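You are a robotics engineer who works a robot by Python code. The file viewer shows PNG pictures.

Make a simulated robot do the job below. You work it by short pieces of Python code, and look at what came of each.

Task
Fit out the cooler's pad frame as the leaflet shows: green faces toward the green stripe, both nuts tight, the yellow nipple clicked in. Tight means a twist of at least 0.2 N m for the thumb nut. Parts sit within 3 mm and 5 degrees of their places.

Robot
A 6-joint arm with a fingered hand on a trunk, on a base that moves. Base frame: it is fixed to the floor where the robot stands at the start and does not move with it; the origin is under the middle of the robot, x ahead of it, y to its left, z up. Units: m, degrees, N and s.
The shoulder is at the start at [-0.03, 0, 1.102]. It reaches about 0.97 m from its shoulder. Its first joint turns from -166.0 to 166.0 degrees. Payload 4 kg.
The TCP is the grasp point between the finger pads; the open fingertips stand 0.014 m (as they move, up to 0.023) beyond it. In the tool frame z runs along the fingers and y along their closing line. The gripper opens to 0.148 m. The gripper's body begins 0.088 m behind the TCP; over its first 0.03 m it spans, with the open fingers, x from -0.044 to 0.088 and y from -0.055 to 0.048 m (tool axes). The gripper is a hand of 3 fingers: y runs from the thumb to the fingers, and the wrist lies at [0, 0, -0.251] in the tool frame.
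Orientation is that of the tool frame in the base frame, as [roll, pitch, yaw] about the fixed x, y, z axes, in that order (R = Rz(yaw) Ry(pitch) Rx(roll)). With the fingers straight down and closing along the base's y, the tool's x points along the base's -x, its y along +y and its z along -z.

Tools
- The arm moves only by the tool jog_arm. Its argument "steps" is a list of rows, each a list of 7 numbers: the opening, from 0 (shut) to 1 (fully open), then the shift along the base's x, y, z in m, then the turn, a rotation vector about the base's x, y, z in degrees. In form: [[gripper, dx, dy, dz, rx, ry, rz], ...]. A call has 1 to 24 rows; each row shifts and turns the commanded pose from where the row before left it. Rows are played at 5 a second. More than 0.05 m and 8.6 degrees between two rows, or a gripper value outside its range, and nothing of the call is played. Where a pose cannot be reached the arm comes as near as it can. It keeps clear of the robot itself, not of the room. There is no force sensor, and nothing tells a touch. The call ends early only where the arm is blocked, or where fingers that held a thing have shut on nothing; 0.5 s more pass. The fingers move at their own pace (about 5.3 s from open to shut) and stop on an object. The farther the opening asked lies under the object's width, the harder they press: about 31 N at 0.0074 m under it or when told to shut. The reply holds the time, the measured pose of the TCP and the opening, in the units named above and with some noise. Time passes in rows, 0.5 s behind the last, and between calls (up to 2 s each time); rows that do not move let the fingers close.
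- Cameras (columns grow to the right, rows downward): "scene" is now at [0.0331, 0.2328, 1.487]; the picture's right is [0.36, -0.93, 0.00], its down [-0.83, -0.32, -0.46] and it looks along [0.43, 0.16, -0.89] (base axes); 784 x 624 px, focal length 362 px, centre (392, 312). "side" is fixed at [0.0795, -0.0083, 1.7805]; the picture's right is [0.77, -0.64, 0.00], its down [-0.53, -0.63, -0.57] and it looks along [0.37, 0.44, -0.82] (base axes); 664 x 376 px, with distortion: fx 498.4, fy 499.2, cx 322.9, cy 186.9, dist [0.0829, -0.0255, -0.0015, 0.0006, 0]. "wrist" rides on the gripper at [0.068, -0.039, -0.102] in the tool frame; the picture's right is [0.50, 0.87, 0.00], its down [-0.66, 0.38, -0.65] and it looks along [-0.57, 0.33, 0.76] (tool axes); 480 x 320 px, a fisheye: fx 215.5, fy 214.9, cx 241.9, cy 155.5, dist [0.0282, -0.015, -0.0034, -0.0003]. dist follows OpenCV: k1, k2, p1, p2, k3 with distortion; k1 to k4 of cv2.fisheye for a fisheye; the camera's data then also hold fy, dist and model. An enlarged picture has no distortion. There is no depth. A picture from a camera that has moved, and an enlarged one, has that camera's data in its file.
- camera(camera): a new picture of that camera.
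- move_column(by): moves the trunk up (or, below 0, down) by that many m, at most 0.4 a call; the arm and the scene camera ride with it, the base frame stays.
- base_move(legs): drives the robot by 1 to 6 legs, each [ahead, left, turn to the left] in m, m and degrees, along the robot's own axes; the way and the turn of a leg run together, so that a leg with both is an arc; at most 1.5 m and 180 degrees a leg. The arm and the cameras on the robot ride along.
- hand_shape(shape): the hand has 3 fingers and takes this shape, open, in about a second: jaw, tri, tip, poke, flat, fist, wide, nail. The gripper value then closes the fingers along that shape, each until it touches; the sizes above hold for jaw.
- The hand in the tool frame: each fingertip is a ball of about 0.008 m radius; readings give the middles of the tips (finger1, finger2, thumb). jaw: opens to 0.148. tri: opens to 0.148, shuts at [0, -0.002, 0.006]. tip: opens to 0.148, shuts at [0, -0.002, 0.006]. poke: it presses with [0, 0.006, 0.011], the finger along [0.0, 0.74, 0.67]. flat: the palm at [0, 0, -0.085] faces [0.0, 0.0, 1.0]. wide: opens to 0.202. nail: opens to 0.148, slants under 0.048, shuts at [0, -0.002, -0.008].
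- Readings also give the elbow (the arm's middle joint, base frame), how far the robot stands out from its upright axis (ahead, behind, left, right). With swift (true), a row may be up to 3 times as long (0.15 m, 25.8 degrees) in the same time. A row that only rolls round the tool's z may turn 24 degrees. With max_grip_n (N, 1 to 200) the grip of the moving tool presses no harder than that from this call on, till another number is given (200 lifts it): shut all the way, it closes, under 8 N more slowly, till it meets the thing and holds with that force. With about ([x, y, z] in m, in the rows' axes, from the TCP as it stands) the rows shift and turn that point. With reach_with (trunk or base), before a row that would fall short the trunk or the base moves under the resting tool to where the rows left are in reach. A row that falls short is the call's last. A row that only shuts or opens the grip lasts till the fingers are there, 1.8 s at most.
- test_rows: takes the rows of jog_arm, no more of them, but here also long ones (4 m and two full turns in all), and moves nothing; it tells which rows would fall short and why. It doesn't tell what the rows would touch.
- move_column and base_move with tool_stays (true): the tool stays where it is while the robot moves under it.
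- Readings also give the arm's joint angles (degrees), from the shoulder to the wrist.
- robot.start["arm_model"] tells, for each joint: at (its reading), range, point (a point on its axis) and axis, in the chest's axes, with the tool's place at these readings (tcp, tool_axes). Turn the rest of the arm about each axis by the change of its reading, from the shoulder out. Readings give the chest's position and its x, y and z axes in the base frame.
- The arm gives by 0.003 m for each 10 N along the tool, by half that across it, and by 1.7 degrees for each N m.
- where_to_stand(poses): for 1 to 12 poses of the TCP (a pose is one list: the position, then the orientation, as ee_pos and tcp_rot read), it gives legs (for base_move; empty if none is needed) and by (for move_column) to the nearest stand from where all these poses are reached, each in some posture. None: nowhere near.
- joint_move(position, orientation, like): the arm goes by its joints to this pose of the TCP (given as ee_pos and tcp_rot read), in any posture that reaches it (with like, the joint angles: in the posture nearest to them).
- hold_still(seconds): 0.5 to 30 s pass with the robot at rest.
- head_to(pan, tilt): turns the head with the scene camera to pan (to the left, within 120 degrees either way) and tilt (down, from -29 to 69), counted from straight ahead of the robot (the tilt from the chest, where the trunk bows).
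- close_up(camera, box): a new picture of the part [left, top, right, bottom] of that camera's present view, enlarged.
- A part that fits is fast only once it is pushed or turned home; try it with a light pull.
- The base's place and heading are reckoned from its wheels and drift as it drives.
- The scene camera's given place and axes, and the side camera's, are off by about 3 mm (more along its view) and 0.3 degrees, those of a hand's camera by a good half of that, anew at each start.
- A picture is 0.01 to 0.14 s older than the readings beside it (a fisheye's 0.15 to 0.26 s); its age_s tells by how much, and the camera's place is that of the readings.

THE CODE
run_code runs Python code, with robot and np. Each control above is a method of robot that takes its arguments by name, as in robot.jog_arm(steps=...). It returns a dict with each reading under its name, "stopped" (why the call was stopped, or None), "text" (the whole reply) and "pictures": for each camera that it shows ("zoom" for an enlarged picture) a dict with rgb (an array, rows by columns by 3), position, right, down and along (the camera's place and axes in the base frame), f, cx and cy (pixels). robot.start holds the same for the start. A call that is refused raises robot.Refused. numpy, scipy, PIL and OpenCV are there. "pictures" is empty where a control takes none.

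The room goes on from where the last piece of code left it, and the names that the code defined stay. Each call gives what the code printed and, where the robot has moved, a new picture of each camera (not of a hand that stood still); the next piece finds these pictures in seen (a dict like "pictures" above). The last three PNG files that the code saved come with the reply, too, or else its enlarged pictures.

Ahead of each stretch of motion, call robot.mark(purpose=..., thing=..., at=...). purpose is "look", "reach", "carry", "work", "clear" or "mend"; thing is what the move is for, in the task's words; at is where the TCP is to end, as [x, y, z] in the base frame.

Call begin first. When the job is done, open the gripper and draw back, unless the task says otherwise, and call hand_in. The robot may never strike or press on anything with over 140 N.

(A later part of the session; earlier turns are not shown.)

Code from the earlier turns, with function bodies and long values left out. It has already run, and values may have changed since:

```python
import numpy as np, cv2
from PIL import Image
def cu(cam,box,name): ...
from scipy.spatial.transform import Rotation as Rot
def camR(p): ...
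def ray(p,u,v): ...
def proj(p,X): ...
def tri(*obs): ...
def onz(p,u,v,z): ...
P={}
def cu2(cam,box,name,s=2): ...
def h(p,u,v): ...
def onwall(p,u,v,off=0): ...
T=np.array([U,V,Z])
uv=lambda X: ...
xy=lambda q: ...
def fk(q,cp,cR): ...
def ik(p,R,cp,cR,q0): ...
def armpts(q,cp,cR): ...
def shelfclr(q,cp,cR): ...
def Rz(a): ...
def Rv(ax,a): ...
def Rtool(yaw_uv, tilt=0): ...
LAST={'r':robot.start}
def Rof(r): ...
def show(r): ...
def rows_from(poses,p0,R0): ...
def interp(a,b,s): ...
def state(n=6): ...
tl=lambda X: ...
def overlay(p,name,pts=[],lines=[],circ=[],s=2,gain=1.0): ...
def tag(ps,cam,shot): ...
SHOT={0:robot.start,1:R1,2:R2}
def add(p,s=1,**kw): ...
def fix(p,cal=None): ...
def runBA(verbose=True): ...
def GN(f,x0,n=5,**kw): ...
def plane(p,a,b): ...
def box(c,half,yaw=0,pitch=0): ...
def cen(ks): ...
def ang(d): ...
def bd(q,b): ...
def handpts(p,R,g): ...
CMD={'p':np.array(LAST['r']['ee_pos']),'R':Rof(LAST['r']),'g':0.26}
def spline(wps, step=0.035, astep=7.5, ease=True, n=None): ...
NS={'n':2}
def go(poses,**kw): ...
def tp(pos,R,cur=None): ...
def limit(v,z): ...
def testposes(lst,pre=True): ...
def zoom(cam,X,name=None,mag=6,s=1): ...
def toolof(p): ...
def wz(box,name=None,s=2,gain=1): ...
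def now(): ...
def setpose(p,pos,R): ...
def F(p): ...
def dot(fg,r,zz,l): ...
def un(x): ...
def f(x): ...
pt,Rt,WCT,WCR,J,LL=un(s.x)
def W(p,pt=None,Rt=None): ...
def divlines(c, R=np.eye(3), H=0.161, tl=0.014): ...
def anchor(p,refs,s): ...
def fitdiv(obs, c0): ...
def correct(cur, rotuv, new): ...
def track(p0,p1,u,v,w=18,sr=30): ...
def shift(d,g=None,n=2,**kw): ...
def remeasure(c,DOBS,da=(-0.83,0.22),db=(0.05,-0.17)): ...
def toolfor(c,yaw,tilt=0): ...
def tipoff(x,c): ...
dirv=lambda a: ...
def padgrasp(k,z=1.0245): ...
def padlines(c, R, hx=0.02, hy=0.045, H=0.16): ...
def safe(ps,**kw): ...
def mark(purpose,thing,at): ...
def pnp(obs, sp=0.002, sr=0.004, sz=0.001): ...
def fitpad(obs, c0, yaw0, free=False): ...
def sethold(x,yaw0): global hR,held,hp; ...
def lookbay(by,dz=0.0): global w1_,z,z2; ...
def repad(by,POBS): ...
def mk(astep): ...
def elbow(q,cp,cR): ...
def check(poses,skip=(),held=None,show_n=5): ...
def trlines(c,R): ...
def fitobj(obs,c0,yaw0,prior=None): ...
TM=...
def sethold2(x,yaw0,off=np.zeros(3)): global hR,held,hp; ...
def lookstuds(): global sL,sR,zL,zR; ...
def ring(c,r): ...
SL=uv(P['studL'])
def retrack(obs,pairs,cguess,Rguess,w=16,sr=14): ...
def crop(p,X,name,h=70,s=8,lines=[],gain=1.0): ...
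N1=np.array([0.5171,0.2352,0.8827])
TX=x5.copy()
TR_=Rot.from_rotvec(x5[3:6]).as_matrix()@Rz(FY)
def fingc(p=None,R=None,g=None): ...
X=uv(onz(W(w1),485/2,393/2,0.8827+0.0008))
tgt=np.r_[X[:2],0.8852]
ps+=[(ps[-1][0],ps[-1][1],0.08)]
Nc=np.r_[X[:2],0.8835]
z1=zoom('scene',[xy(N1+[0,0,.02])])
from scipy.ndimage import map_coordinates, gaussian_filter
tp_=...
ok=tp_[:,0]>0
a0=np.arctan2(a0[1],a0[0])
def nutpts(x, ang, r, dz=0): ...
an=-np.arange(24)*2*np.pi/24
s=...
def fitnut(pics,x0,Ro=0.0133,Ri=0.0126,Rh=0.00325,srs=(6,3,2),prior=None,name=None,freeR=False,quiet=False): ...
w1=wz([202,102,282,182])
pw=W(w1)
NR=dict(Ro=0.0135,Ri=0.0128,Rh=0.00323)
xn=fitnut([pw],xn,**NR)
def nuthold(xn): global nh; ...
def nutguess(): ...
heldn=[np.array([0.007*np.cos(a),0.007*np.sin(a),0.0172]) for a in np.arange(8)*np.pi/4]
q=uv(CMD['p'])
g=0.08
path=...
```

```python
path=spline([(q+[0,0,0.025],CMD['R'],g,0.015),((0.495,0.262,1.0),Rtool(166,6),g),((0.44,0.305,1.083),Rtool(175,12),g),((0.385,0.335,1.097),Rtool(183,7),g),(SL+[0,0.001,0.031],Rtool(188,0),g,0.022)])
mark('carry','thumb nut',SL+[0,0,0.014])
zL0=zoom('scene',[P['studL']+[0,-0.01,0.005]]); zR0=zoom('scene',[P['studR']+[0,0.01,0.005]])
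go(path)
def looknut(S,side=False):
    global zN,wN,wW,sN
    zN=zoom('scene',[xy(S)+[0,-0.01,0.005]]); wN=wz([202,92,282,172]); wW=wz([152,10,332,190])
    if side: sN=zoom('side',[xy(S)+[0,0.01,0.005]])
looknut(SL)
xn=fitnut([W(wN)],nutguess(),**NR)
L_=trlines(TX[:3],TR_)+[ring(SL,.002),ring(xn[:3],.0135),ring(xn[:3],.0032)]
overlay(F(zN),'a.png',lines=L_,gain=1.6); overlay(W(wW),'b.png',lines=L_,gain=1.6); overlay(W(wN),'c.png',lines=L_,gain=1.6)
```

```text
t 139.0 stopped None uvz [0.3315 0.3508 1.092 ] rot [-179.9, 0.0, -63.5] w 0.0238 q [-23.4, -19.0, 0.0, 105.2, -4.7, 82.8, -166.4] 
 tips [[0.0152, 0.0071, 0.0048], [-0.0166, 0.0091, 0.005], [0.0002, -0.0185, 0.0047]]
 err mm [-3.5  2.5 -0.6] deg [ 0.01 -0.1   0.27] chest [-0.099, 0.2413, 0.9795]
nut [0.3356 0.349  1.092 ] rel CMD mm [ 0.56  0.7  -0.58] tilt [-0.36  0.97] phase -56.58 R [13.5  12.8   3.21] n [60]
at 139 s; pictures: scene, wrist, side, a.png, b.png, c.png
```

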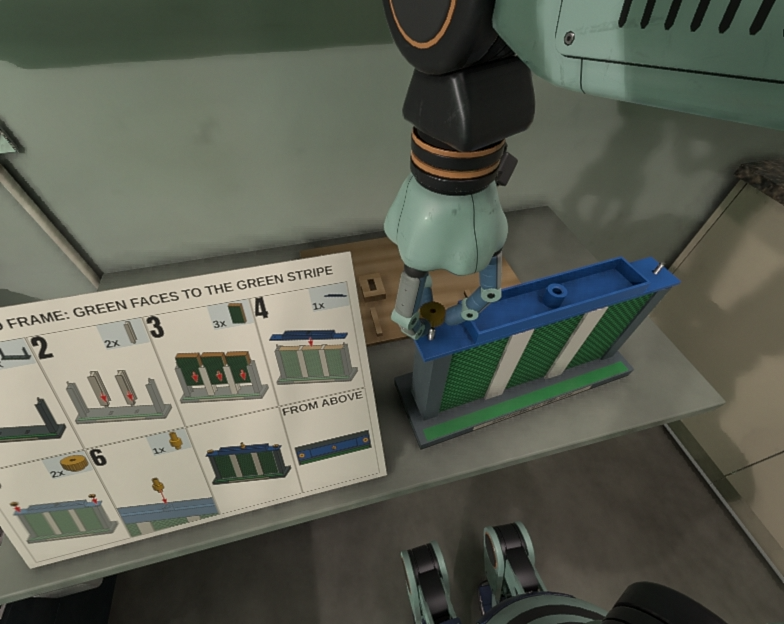

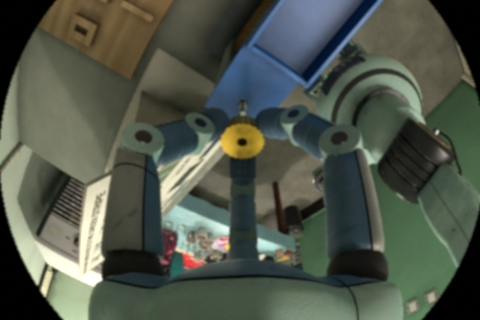

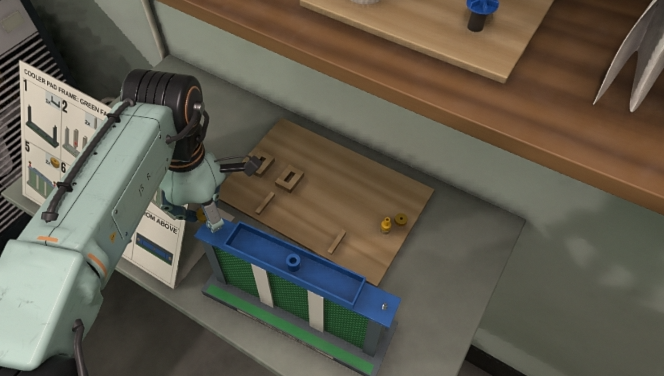

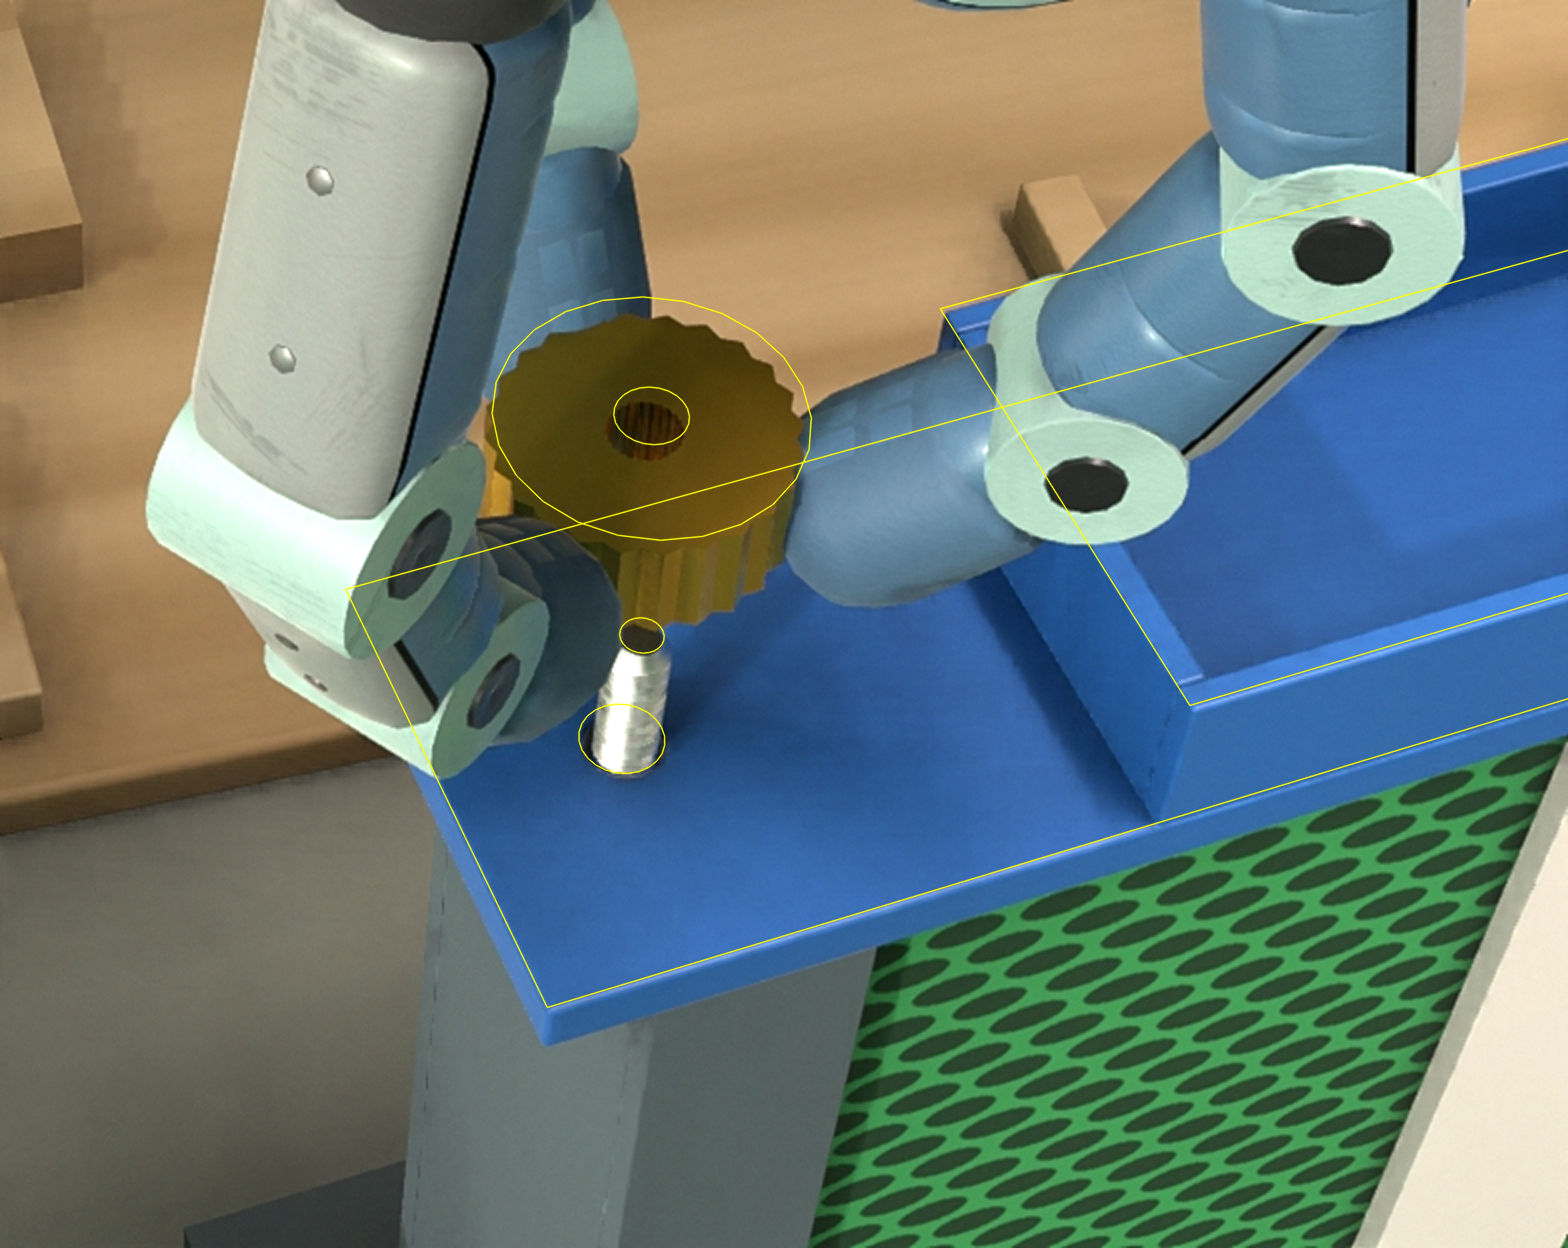

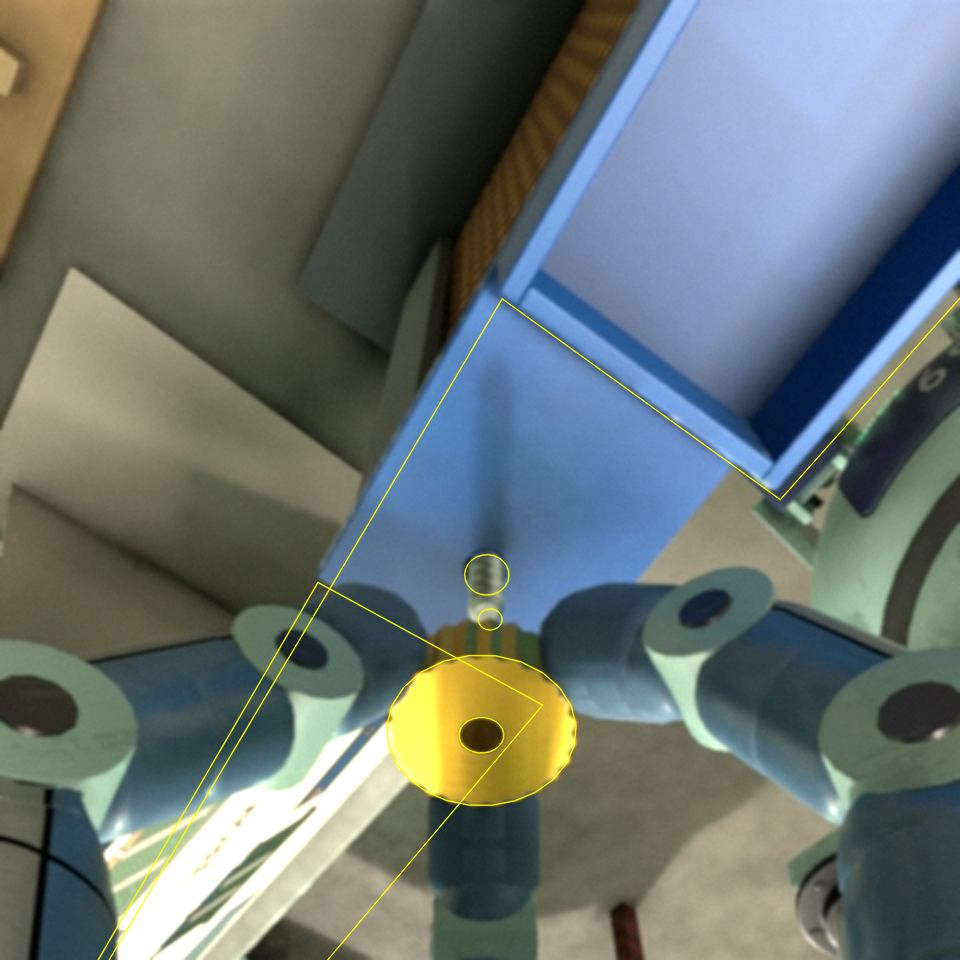

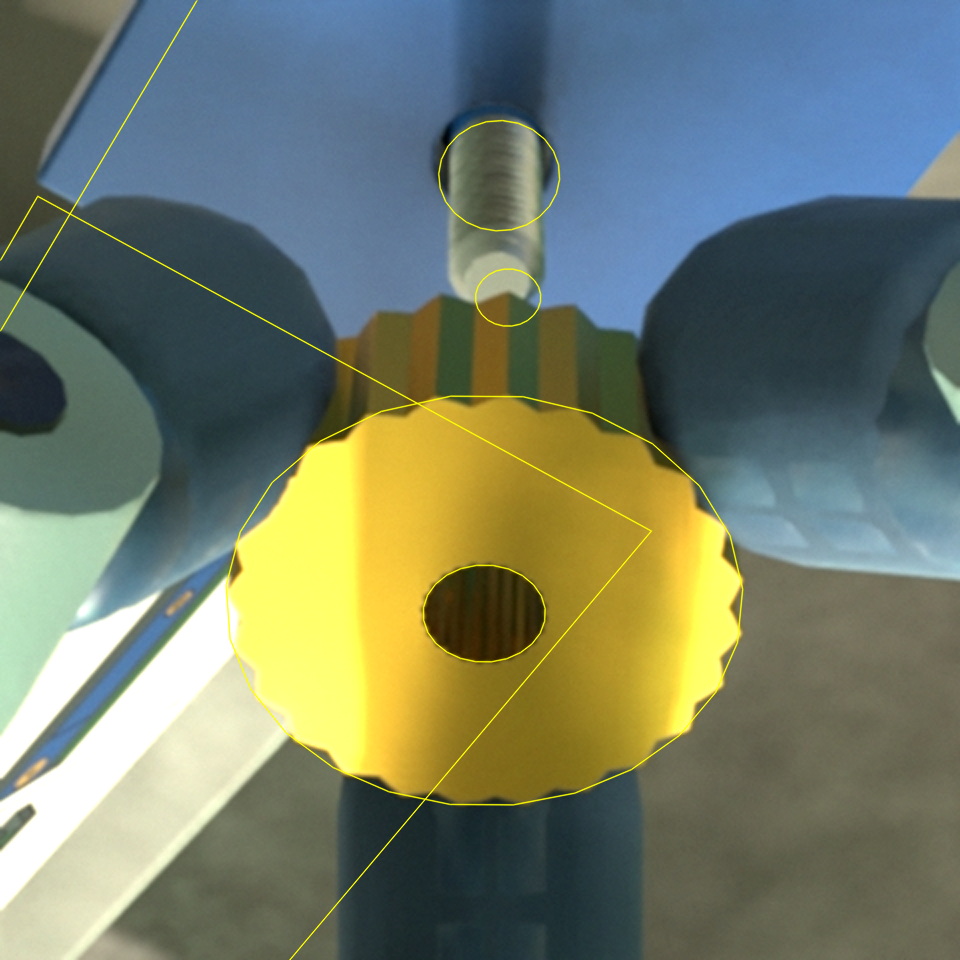

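```python
def joint(xn,S,so,no,wo,extra=[]):
    # so: fixed-camera obs of the stud top, no: of the nut centre, wo: wrist obs of the stud; extra: wrist obs of known points
    dv=xn[:3]-uv(CMD['p']+CMD['R']@WCT); dv/=np.linalg.norm(dv)
    def parts(x):
        D=Rot.from_rotvec(x[3:6]).as_matrix(); pt=uv(CMD['p'])+x[:3]
        return xy(pt),T.T@D@T@CMD['R'],pt+D@(xn[:3]+dv*x[9]-uv(CMD['p'])),S+x[6:9]
    def f(x):
        pt,Rt,N,S_=parts(x)
        r=[x[:3]/0.003,x[3:6]/0.004,x[6:9]/0.0003,x[9:]/0.0005]
        r+=[(proj(p,xy(S_))[0]-q)/0.7 for p,q in so]+[(proj(p,xy(N))[0]-q)/0.7 for p,q in no]+[(proj(W(p,pt,Rt),xy(S_))[0]-q) for p,q in wo]+[(proj(W(p,pt,Rt),xy(X))[0]-q)/1.5 for p,X,q in extra]
        return np.concatenate(r)
    s=GN(f,np.zeros(10),n=4); pt,Rt,N,S_=parts(s.x)
    print('rms',np.sqrt(np.mean(s.fun**2)).round(2),'hand off',(s.x[:3]*1000).round(2),np.degrees(s.x[3:6]).round(2),'dS',(s.x[6:9]*1000).round(2),'dd',(s.x[9]*1000).round(2),'nut-stud',((N-S_)*1000).round(2),'tcp-stud',((uv(pt)-S_)*1000).round(2))
    return s.x,N,S_
xs=fitnut([F(zN)],np.r_[uv(onz(F(zN),323,215,1.0915)),xn[3:]],name='a.png',**NR); qn=proj(F(zN),xy(xs[:3]))[0]; print(qn*2)
tpt=lambda k:TX[:3]+TR_@np.array(TM[k])
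A=np.array
j=joint(xn,SL,[(F(zN),A([641,637])/2)],[(F(zN),qn)],[(wN,A([497,280])/2)],[(wN,tpt('ebl'),A([36,181])/2),(wW,tpt('bfl'),A([775,490])/2),(wW,tpt('bbl'),A([499,291])/2)])
sN=zoom('side',[xy(SL)+[0,0,0.02]]); crop(F(sN),xy(SL+[0,0,.015]),'b.png',h=110,s=5,lines=[ring(j[2],.002),ring(j[1],.0135),ring(j[1],.0032),ring(j[1]-[0,0,.01],.0135)],gain=1.5);
```

```text
nut [0.3334 0.3504 1.0928] rel CMD mm [-1.62  2.09  0.21] tilt [-0.71  1.17] phase -56.42 R [13.5  12.8   3.22] n [44]
[644.8256 431.9203]
rms 0.69 hand off [-1.02  0.59  0.28] [-0.04 -0.11 -0.1 ] dS [ 0.08  0.14 -0.18] dd 0.76 nut-stud [-0.83  2.51 30.28] tcp-stud [-1.1   1.45 31.46]
at 139 s; pictures: a.png, b.png
```

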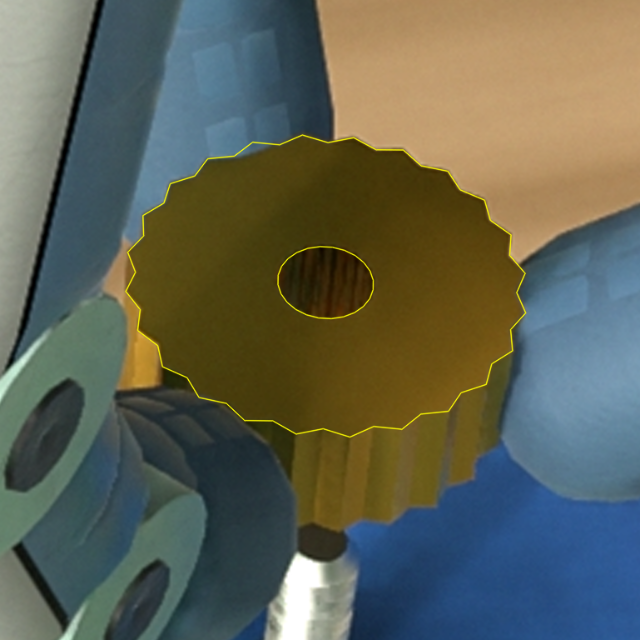

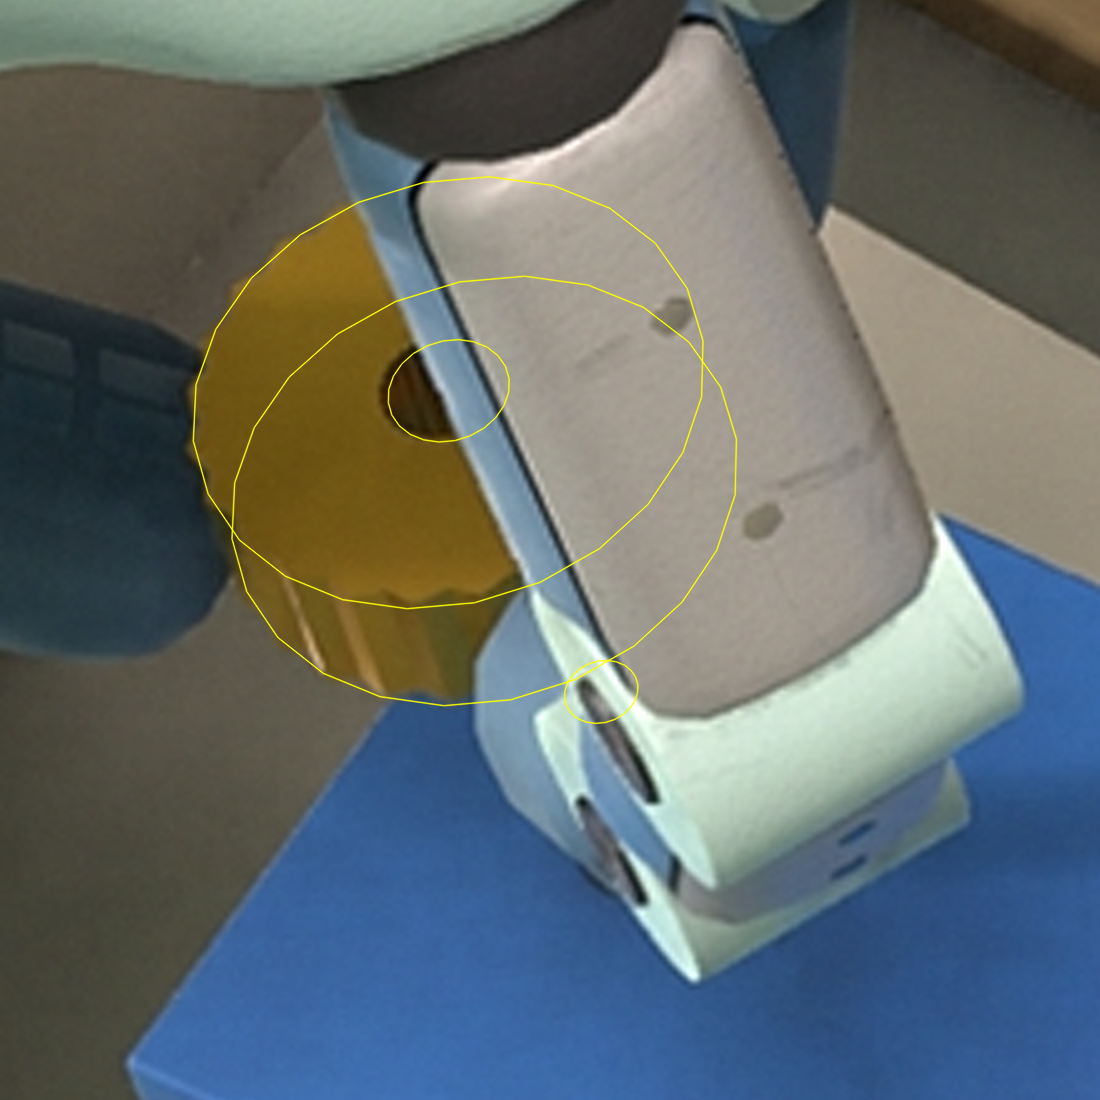

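```python
SL=j[2].copy(); nuthold(xn)
pt_=CMD['p']+xy(j[0][:3]); Rt_=T.T@Rot.from_rotvec(j[0][3:6]).as_matrix()@T@CMD['R']
ANC={k:uv(onz(W(p,pt_,Rt_),*(A(q)/2),tpt(k)[2])) for k,p,q in (('ebl',wN,(36,181)),('bfl',wW,(775,490)),('bbl',wW,(499,291)))}
print({k:((v-tpt(k))*1000).round(2) for k,v in ANC.items()})
shift([1.15,-2.5,-13],n=3)
looknut(SL)
xn=fitnut([W(wN)],nutguess(),**NR)
xs=fitnut([F(zN)],np.r_[SL+[0.0003,0.0001,0.0173],xn[3:]],name='a.png',srs=(8,4,2),**NR); qn=proj(F(zN),xy(xs[:3]))[0]; print(qn*2)
wW=wz([222,50,332,160])
overlay(W(wW),'b.png',pts=[xy(v) for v in ANC.values()],gain=1.6)
print({k:proj(W(wW),xy(v))*2 for k,v in ANC.items()})
```

```text
{'ebl': array([-0.27, -0.21,  0.  ]), 'bfl': array([0.6 , 0.15, 0.  ]), 'bbl': array([-0.19,  0.12,  0.  ])}
t 139.8 stopped None uvz [0.3362 0.3471 1.0803] rot [-179.9, 0.1, -63.6] w 0.0238 q [-22.3, -18.6, 0.0, 107.0, -4.5, 80.6, -167.4] 
 tips [[0.0152, 0.0071, 0.0048], [-0.0166, 0.0091, 0.005], [0.0002, -0.0185, 0.0047]]
 err mm [0.  1.2 0.7] deg [ 0.11 -0.08  0.17] chest [-0.099, 0.2413, 0.9795]
nut [0.3368 0.3465 1.0791] rel CMD mm [ 0.58  0.67 -0.55] tilt [-0.36  1.  ] phase -56.62 R [13.5  12.8   3.21] n [68]
nut [0.3358 0.3474 1.0801] rel CMD mm [-0.39  1.53  0.48] tilt [-1.24  1.52] phase -56.54 R [13.5  12.8   3.21] n [47]
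[657.1708 499.4182]
{'ebl': array([[-138.9137,  640.3246]]), 'bfl': array([[726.0304, 500.4363]]), 'bbl': array([[203.4587, 136.997 ]])}
at 140 s; pictures: scene, wrist, side, a.png, b.png
```

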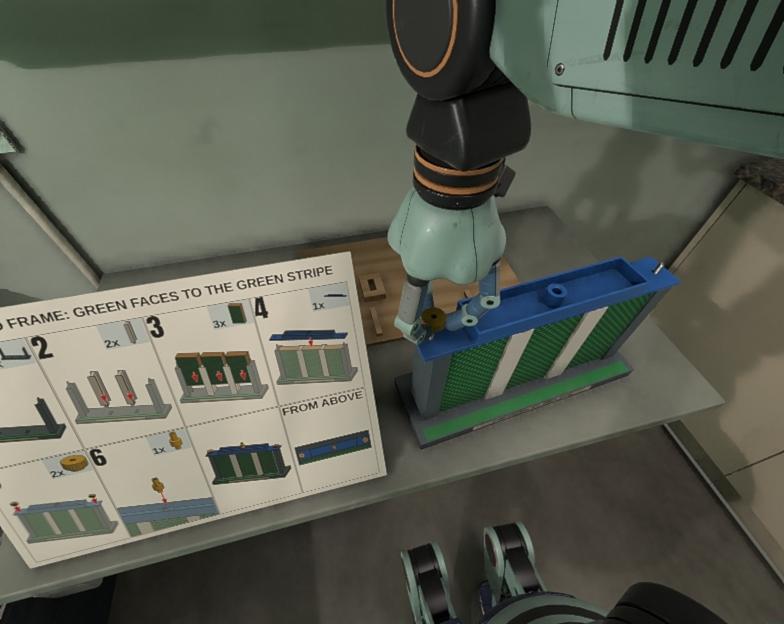

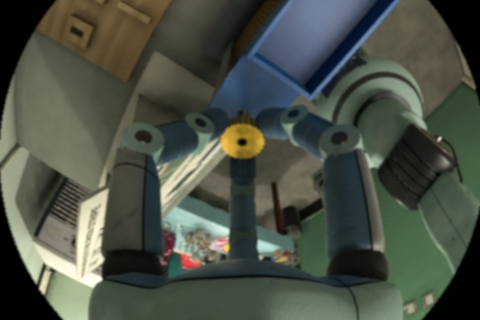

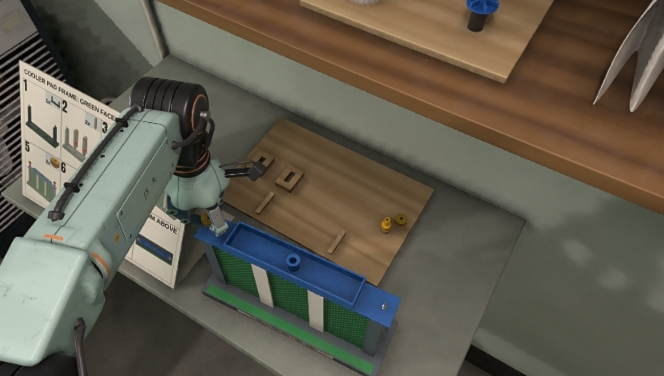

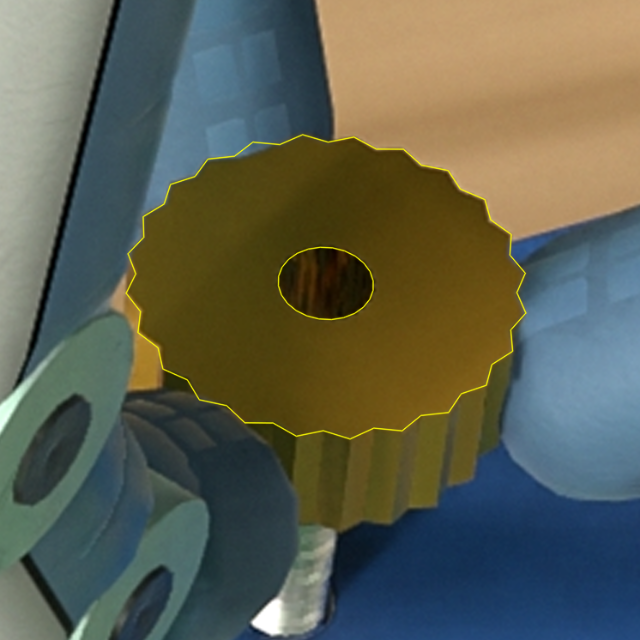

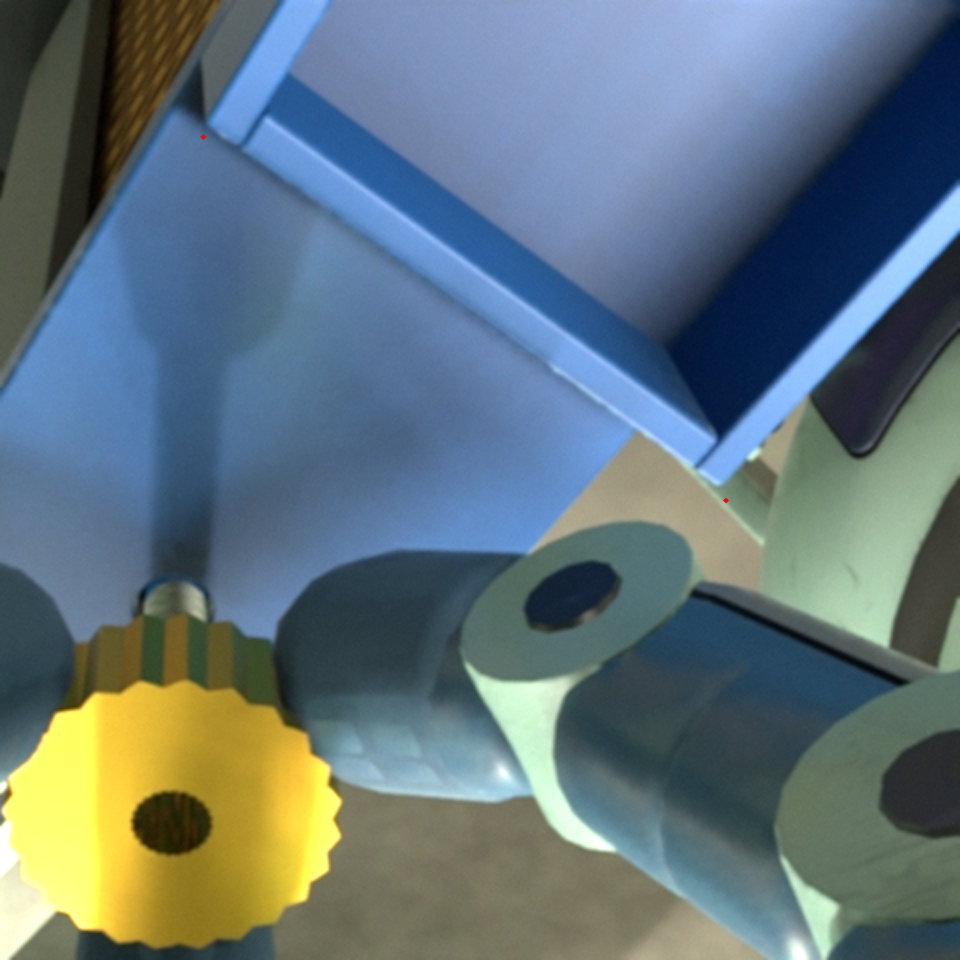

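```python
j=joint(xn,SL,[],[(F(zN),qn)],[],[(wW,ANC['bfl'],A([721,486])/2),(wW,ANC['bbl'],A([205,126])/2)])
```

```text
rms 0.48 hand off [-0.39  0.43  0.92] [-0.07  0.05  0.02] dS [0. 0. 0.] dd 0.49 nut-stud [ 1.07 -0.3  18.16] tcp-stud [ 0.68 -1.2  19.09]
at 140 s; pictures: none, as the robot has not moved
```

```python
q=uv(CMD['p']); d=A([-0.0008,0.0004,0])
go([(xy(q+d+[0,0,dz]),CMD['R'],g) for dz in (-0.0012,-0.0035,-0.006)])
looknut(SL)
xn=fitnut([W(wN)],nutguess(),srs=(12,6,3,2),name='c.png',**NR)
xs=fitnut([F(zN)],np.r_[SL+[0.0003,0.0001,0.013],xn[3:]],name='a.png',srs=(8,4,2),**NR); qn=proj(F(zN),xy(xs[:3]))[0]; print(qn*2)
wW=wz([222,50,332,160])
overlay(W(wW),'b.png',pts=[xy(v) for v in ANC.values()],gain=1.6)
print({k:proj(W(wW),xy(v))*2 for k,v in ANC.items()})
def onaxis(p,q,S):
    o,d=ray(p,*q); o,d=uv(o),uv(d); s=((S-o)[:2]@d[:2])/(d[:2]@d[:2]); return ((o+d*s-S)*1000).round(2)
print(onaxis(F(zN),qn,SL))
```

```text
t 140.7 stopped None uvz [0.3345 0.3485 1.0729] rot [-179.9, 0.1, -63.5] w 0.0236 q [-22.1, -18.8, 0.0, 108.2, -4.4, 79.5, -167.5] 
 tips [[0.015, 0.0093, 0.0055], [-0.0166, 0.0091, 0.005], [0.0002, -0.0185, 0.0047]]
 err mm [-0.9  2.2 -0.7] deg [ 0.11 -0.08  0.27] chest [-0.0991, 0.2414, 0.9795]
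nut [0.3358 0.347  1.0732] rel CMD mm [ 0.42  0.81 -0.43] tilt [0.61 1.69] phase -57.11 R [13.5  12.81  3.16] n [69]
nut [0.3356 0.3466 1.0718] rel CMD mm [ 0.2   0.39 -1.84] tilt [0.17 0.69] phase -57.36 R [13.5 12.8  3.2] n [55]
[657.5433 559.0878]
{'ebl': array([[-153.2485,  666.6011]]), 'bfl': array([[743.7447, 527.2581]]), 'bbl': array([[199.1378, 150.8383]])}
[-0.24 -0.52 11.31]
at 141 s; pictures: scene, wrist, side, c.png, a.png, b.png
```

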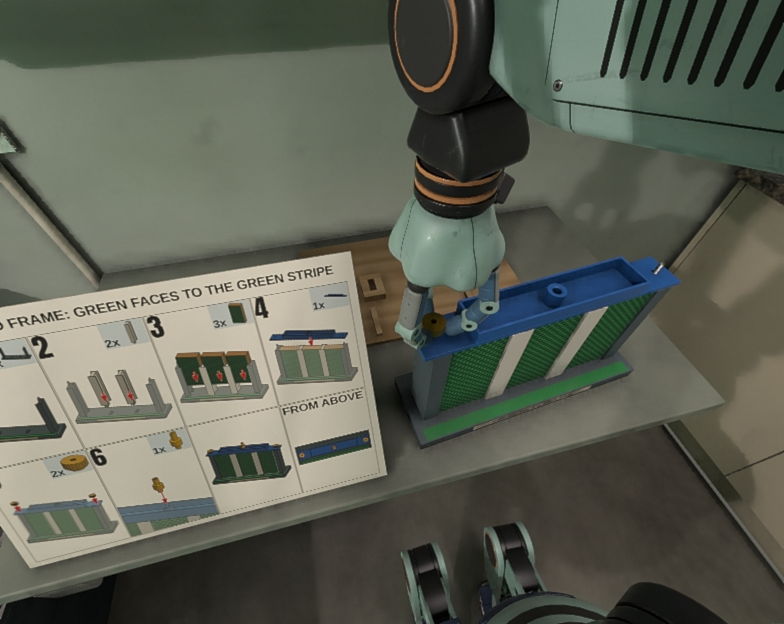

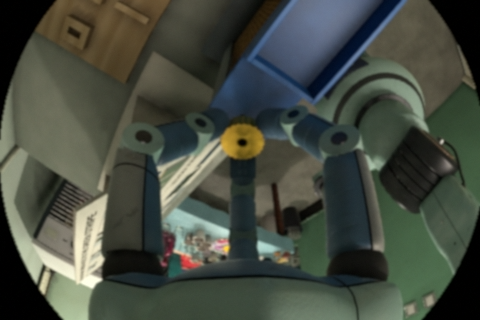

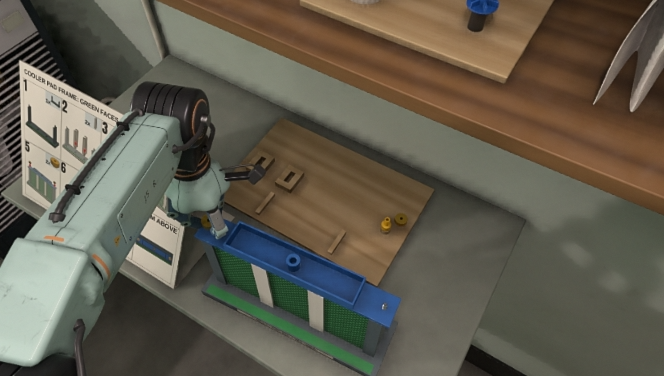

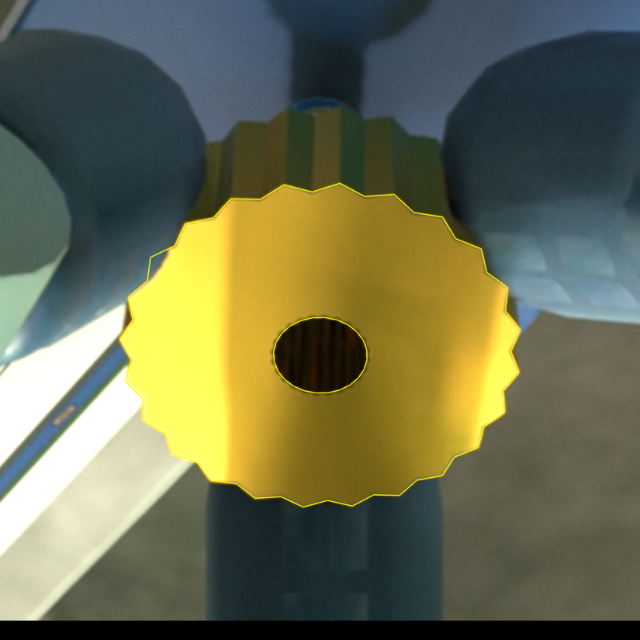

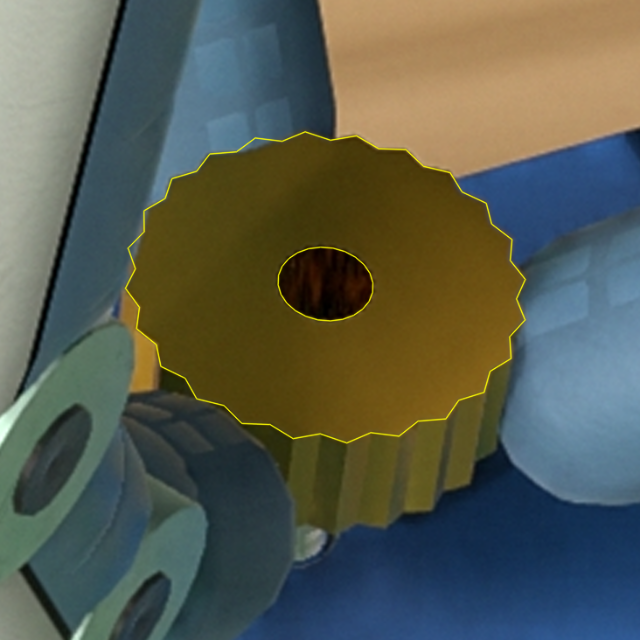

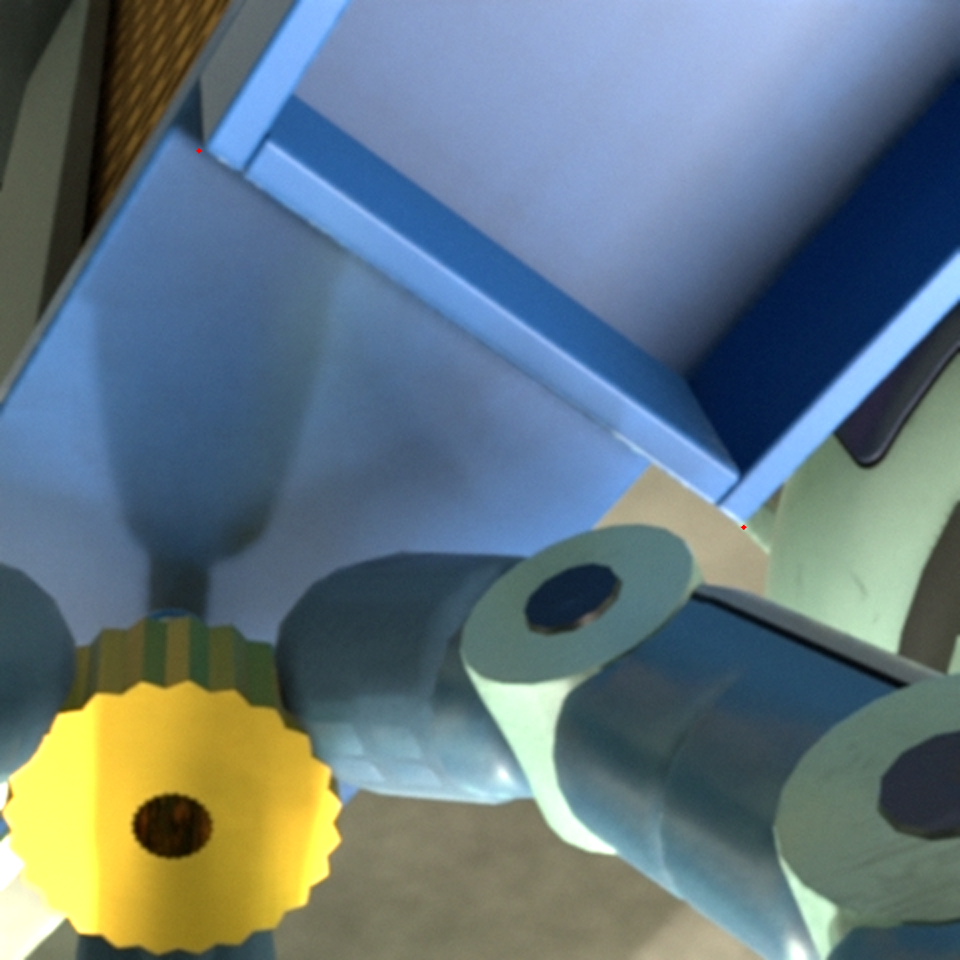

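```python
nuthold(xn)
def drift(p0,p1,pts):
    return [np.round(A(track(p0,p1,u,v,w=14,sr=6))-[u-p0['cx']+p1['cx'],v-p0['cy']+p1['cy'],0],2) for u,v in pts]
print(drift(zL0,zN,[(272,520),(93,616),(40,142),(20,365)]))
YAW=188
mark('work','thumb nut',SL+[0,0,0.002])
q=uv(CMD['p'])
go([(xy(q+[0.0001,0.0003,dz]),Rtool(YAW-a),g) for dz,a in ((-0.0013,0),(-0.0025,8))]); YAW-=8
def nutstate(S,h,cam='scene',pic=True):
    global xn,xs
    looknut(S,side=cam=='side'); p=F(zN if cam=='scene' else sN)
    xn=fitnut([W(wN)],nutguess(),srs=(14,8,4,2),name='c.png' if pic else None,**NR)
    xs=fitnut([p],np.r_[S+[0,0,h],xn[3:]],name='a.png' if pic else None,srs=(10,6,3,2),prior=lambda x:[(x[2]-S[2]-h)/0.003],**NR); qn=proj(p,xy(xs[:3]))[0]
    print('nut top - stud top',onaxis(p,qn,S)); nuthold(xn)
nutstate(SL,0.0103)
print(drift(zL0,zN,[(272,520),(93,616),(40,142),(20,365)]))
```

```text
[array([ 1.97, -1.18,  0.98]), array([-2.79, -6.97,  0.72]), array([-8.82,  1.35,  0.91]), array([-0.07,  0.85,  0.95])]
t 141.5 stopped None uvz [0.3341 0.3488 1.0695] rot [179.9, 0.1, -71.6] w 0.0235 q [-22.2, -18.8, 0.0, 108.7, -4.4, 79.0, -159.4] 
 tips [[0.015, 0.0093, 0.0055], [-0.0166, 0.0091, 0.005], [0.0002, -0.0185, 0.0047]]
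 err mm [-1.4  2.3 -1.6] deg [0.1  0.1  0.17] chest [-0.0991, 0.2412, 0.9795]
nut [0.3359 0.3474 1.0703] rel CMD mm [ 0.37  0.92 -0.82] tilt [0.2  0.71] phase -65.41 R [13.5  12.81  3.18] n [69]
nut [0.3342 0.3477 1.0707] rel CMD mm [-1.25  1.13 -0.46] tilt [0.02 0.56] phase -64.98 R [13.5  12.79  3.2 ] n [55]
nut top - stud top [-0.08 -0.18  8.1 ]
[array([ 0.18, -0.65,  0.98]), array([ -3.75, -30.38,   0.75]), array([-10.25,   1.34,   0.92]), array([-1.04,  1.19,  0.95])]
at 141 s; pictures: scene, wrist, side, c.png, a.png
```

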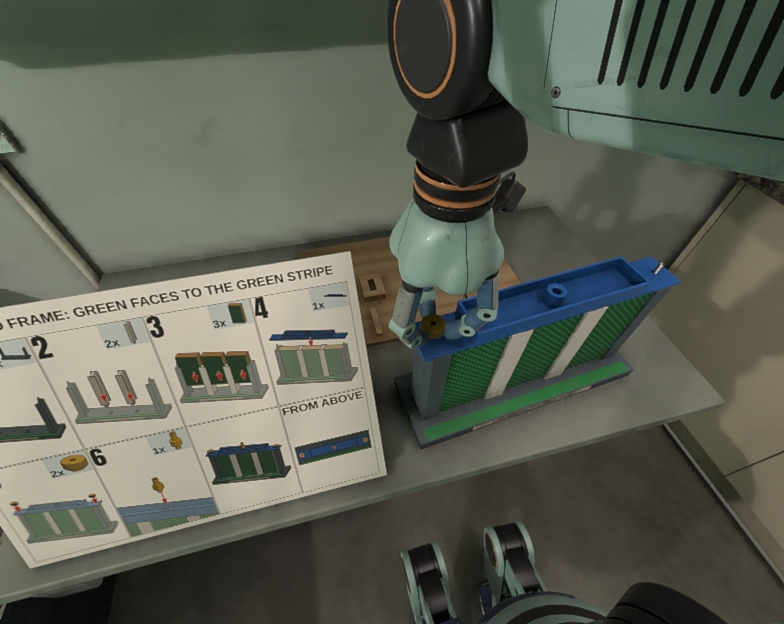

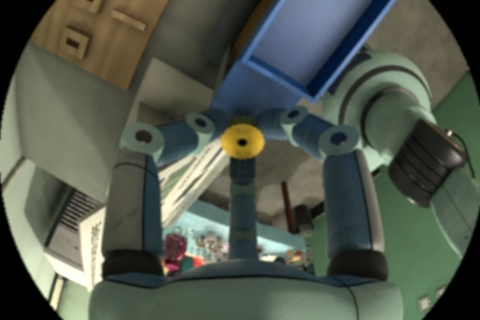

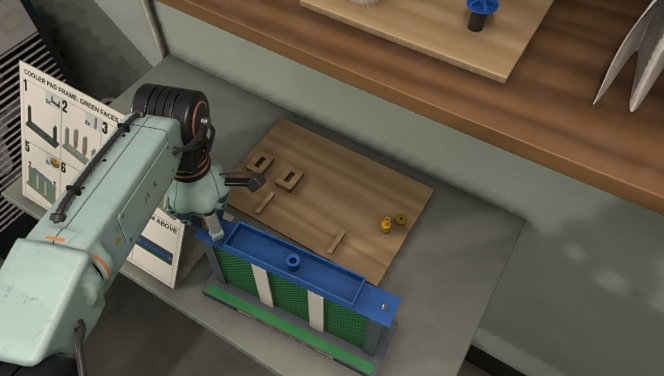

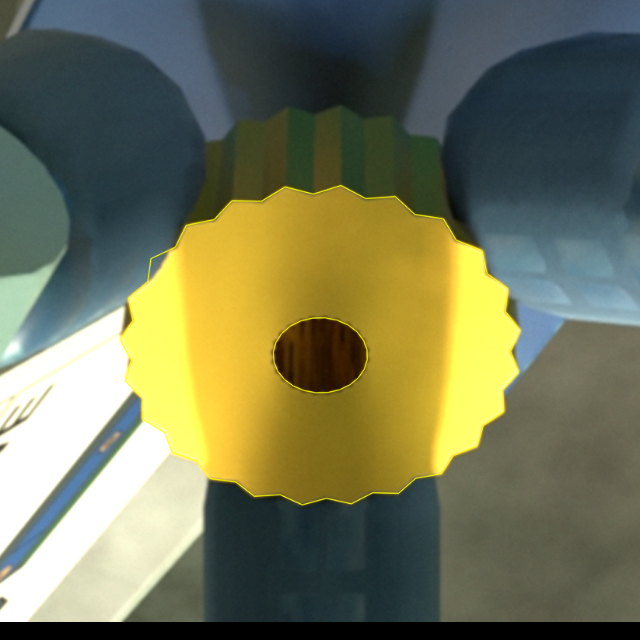

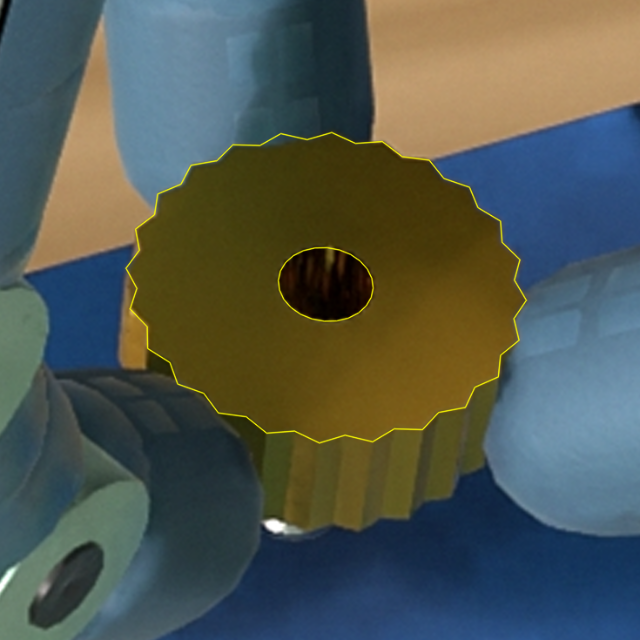

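```python
q=uv(CMD['p'])
go([(xy(q+[0,0,dz]),Rtool(YAW),g) for dz in (-0.002,-0.004)])
nutstate(SL,0.0055)
print(drift(zL0,zN,[(272,520),(20,365)]))
```

```text
t 142.3 stopped None uvz [0.3323 0.3478 1.0657] rot [179.9, 0.1, -71.5] w 0.0234 q [-22.2, -18.7, 0.0, 109.4, -4.4, 78.3, -159.4] 
 tips [[0.015, 0.0093, 0.0055], [-0.0166, 0.0091, 0.005], [0.0002, -0.0185, 0.0047]]
 err mm [-3.2  1.3 -1.4] deg [0.1  0.1  0.27] chest [-0.0991, 0.2413, 0.9795]
nut [0.3358 0.3475 1.0659] rel CMD mm [ 0.32  1.02 -1.21] tilt [0.13 0.22] phase -65.32 R [13.5 12.8  3.2] n [63]
nut [0.334  0.3479 1.0658] rel CMD mm [-1.46  1.4  -1.34] tilt [0.01 0.09] phase -65.09 R [13.5  12.79  3.22] n [52]
nut top - stud top [-0.01 -0.03  2.81]
[array([ 1.5 , -0.84,  0.98]), array([-0.78,  0.93,  0.96])]
at 142 s; pictures: scene, wrist, side, c.png, a.png
```

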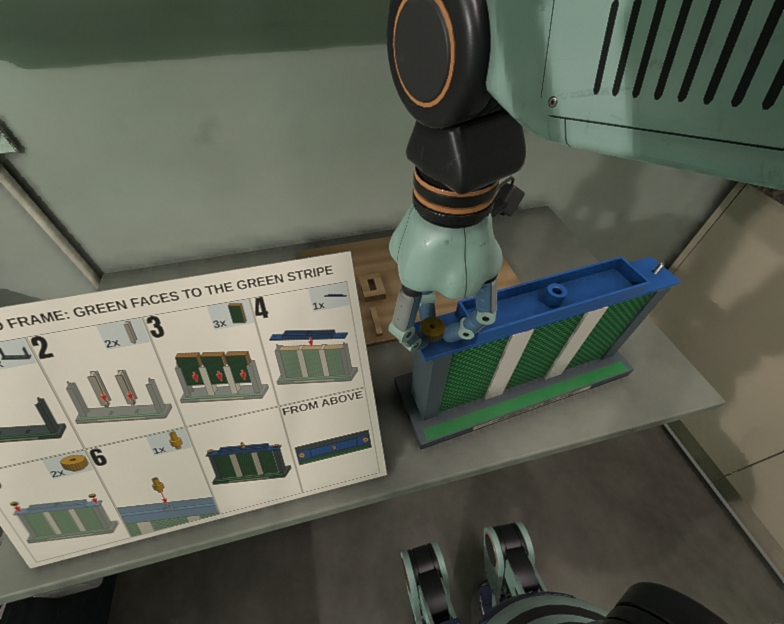

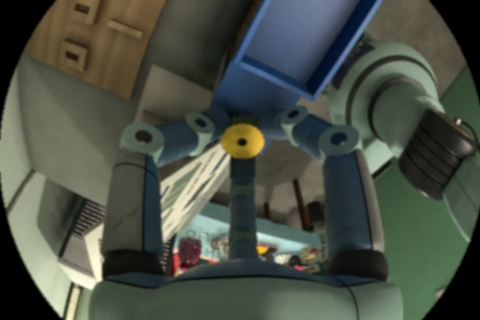

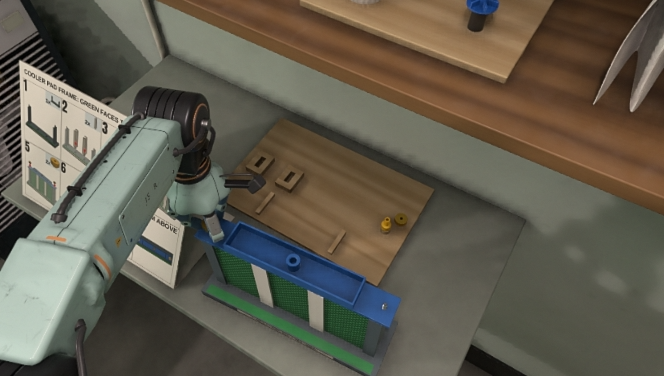

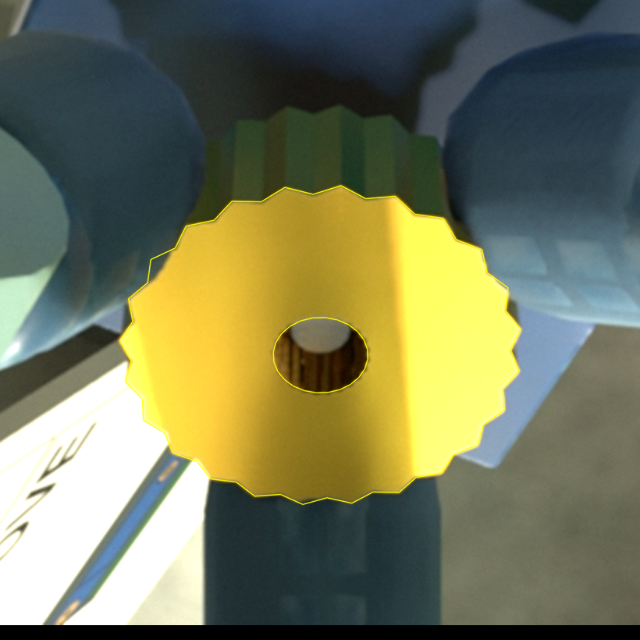

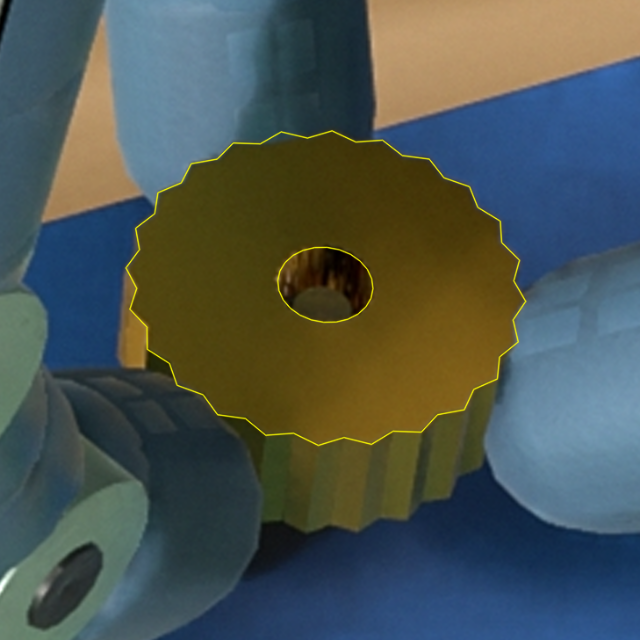

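```python
def turn(deg,dz=0.0,g_=None,about=True,**kw):
    # clockwise from above for deg>0
    global YAW
    g_=CMD['g'] if g_ is None else g_; sg=np.sign(deg); rest=abs(deg)-16; n=int(np.ceil(rest/23.9)) if rest>0 else 0
    an=[8]+[rest/n]*n+[8] if n else [abs(deg)/2]*2
    ab=CMD['R']@(nh[0]*[1,1,0]) if about else np.zeros(3)
    rows=[[g_,0,0,dz if i==0 else 0,0,0,float(-sg*a)] for i,a in enumerate(an)]
    r=robot.jog_arm(steps=rows,**({'about':[float(v) for v in ab]} if about else {}),**kw)
    D=Rz(-deg); CMD.update(p=CMD['p']+ab-D@ab+[0,0,dz],R=D@CMD['R'],g=g_); YAW-=deg; LAST['r']=r; NS['n']+=1; SHOT[NS['n']]=r
    show(r); print(' err mm',(uv(np.array(r['ee_pos'])-CMD['p'])*1000).round(1),'deg',np.degrees(uv(Rot.from_matrix(Rof(r)@CMD['R'].T).as_rotvec())).round(2))
    if r['stopped']: print(r['text'])
try:
    turn(180,dz=-0.0015)
    nutstate(SL,0.002)
    print(drift(zL0,zN,[(272,520),(20,365)]))
except robot.Refused as e: print('refused',e)
```

```text
t 144.5 stopped None uvz [0.3343 0.35   1.0646] rot [-180.0, 0.2, 107.9] w 0.024 q [-22.7, -18.3, 0.0, 109.2, -4.8, 78.3, 21.7] 
 tips [[0.0164, 0.0077, 0.0044], [-0.0161, 0.0086, 0.0047], [-0.0006, -0.019, 0.0056]]
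 err mm [-1.8  1.4 -1. ] deg [-0.2   0.   -0.33]
nut [0.3351 0.3484 1.065 ] rel CMD mm [-1.   -0.21 -0.65] tilt [ 0.09 -0.46] phase 117.18 R [13.5  12.8   3.25] n [47]
nut [0.337  0.347  1.0614] rel CMD mm [ 0.91 -1.57 -4.21] tilt [-3.04  0.39] phase 115.2 R [13.5  12.78  3.19] n [29]
nut top - stud top [0.15 0.33 2.44]
[array([ 0.44, -1.51,  0.98]), array([-0.49, -0.07,  0.95])]
at 144 s; pictures: scene, wrist, side, c.png, a.png
```

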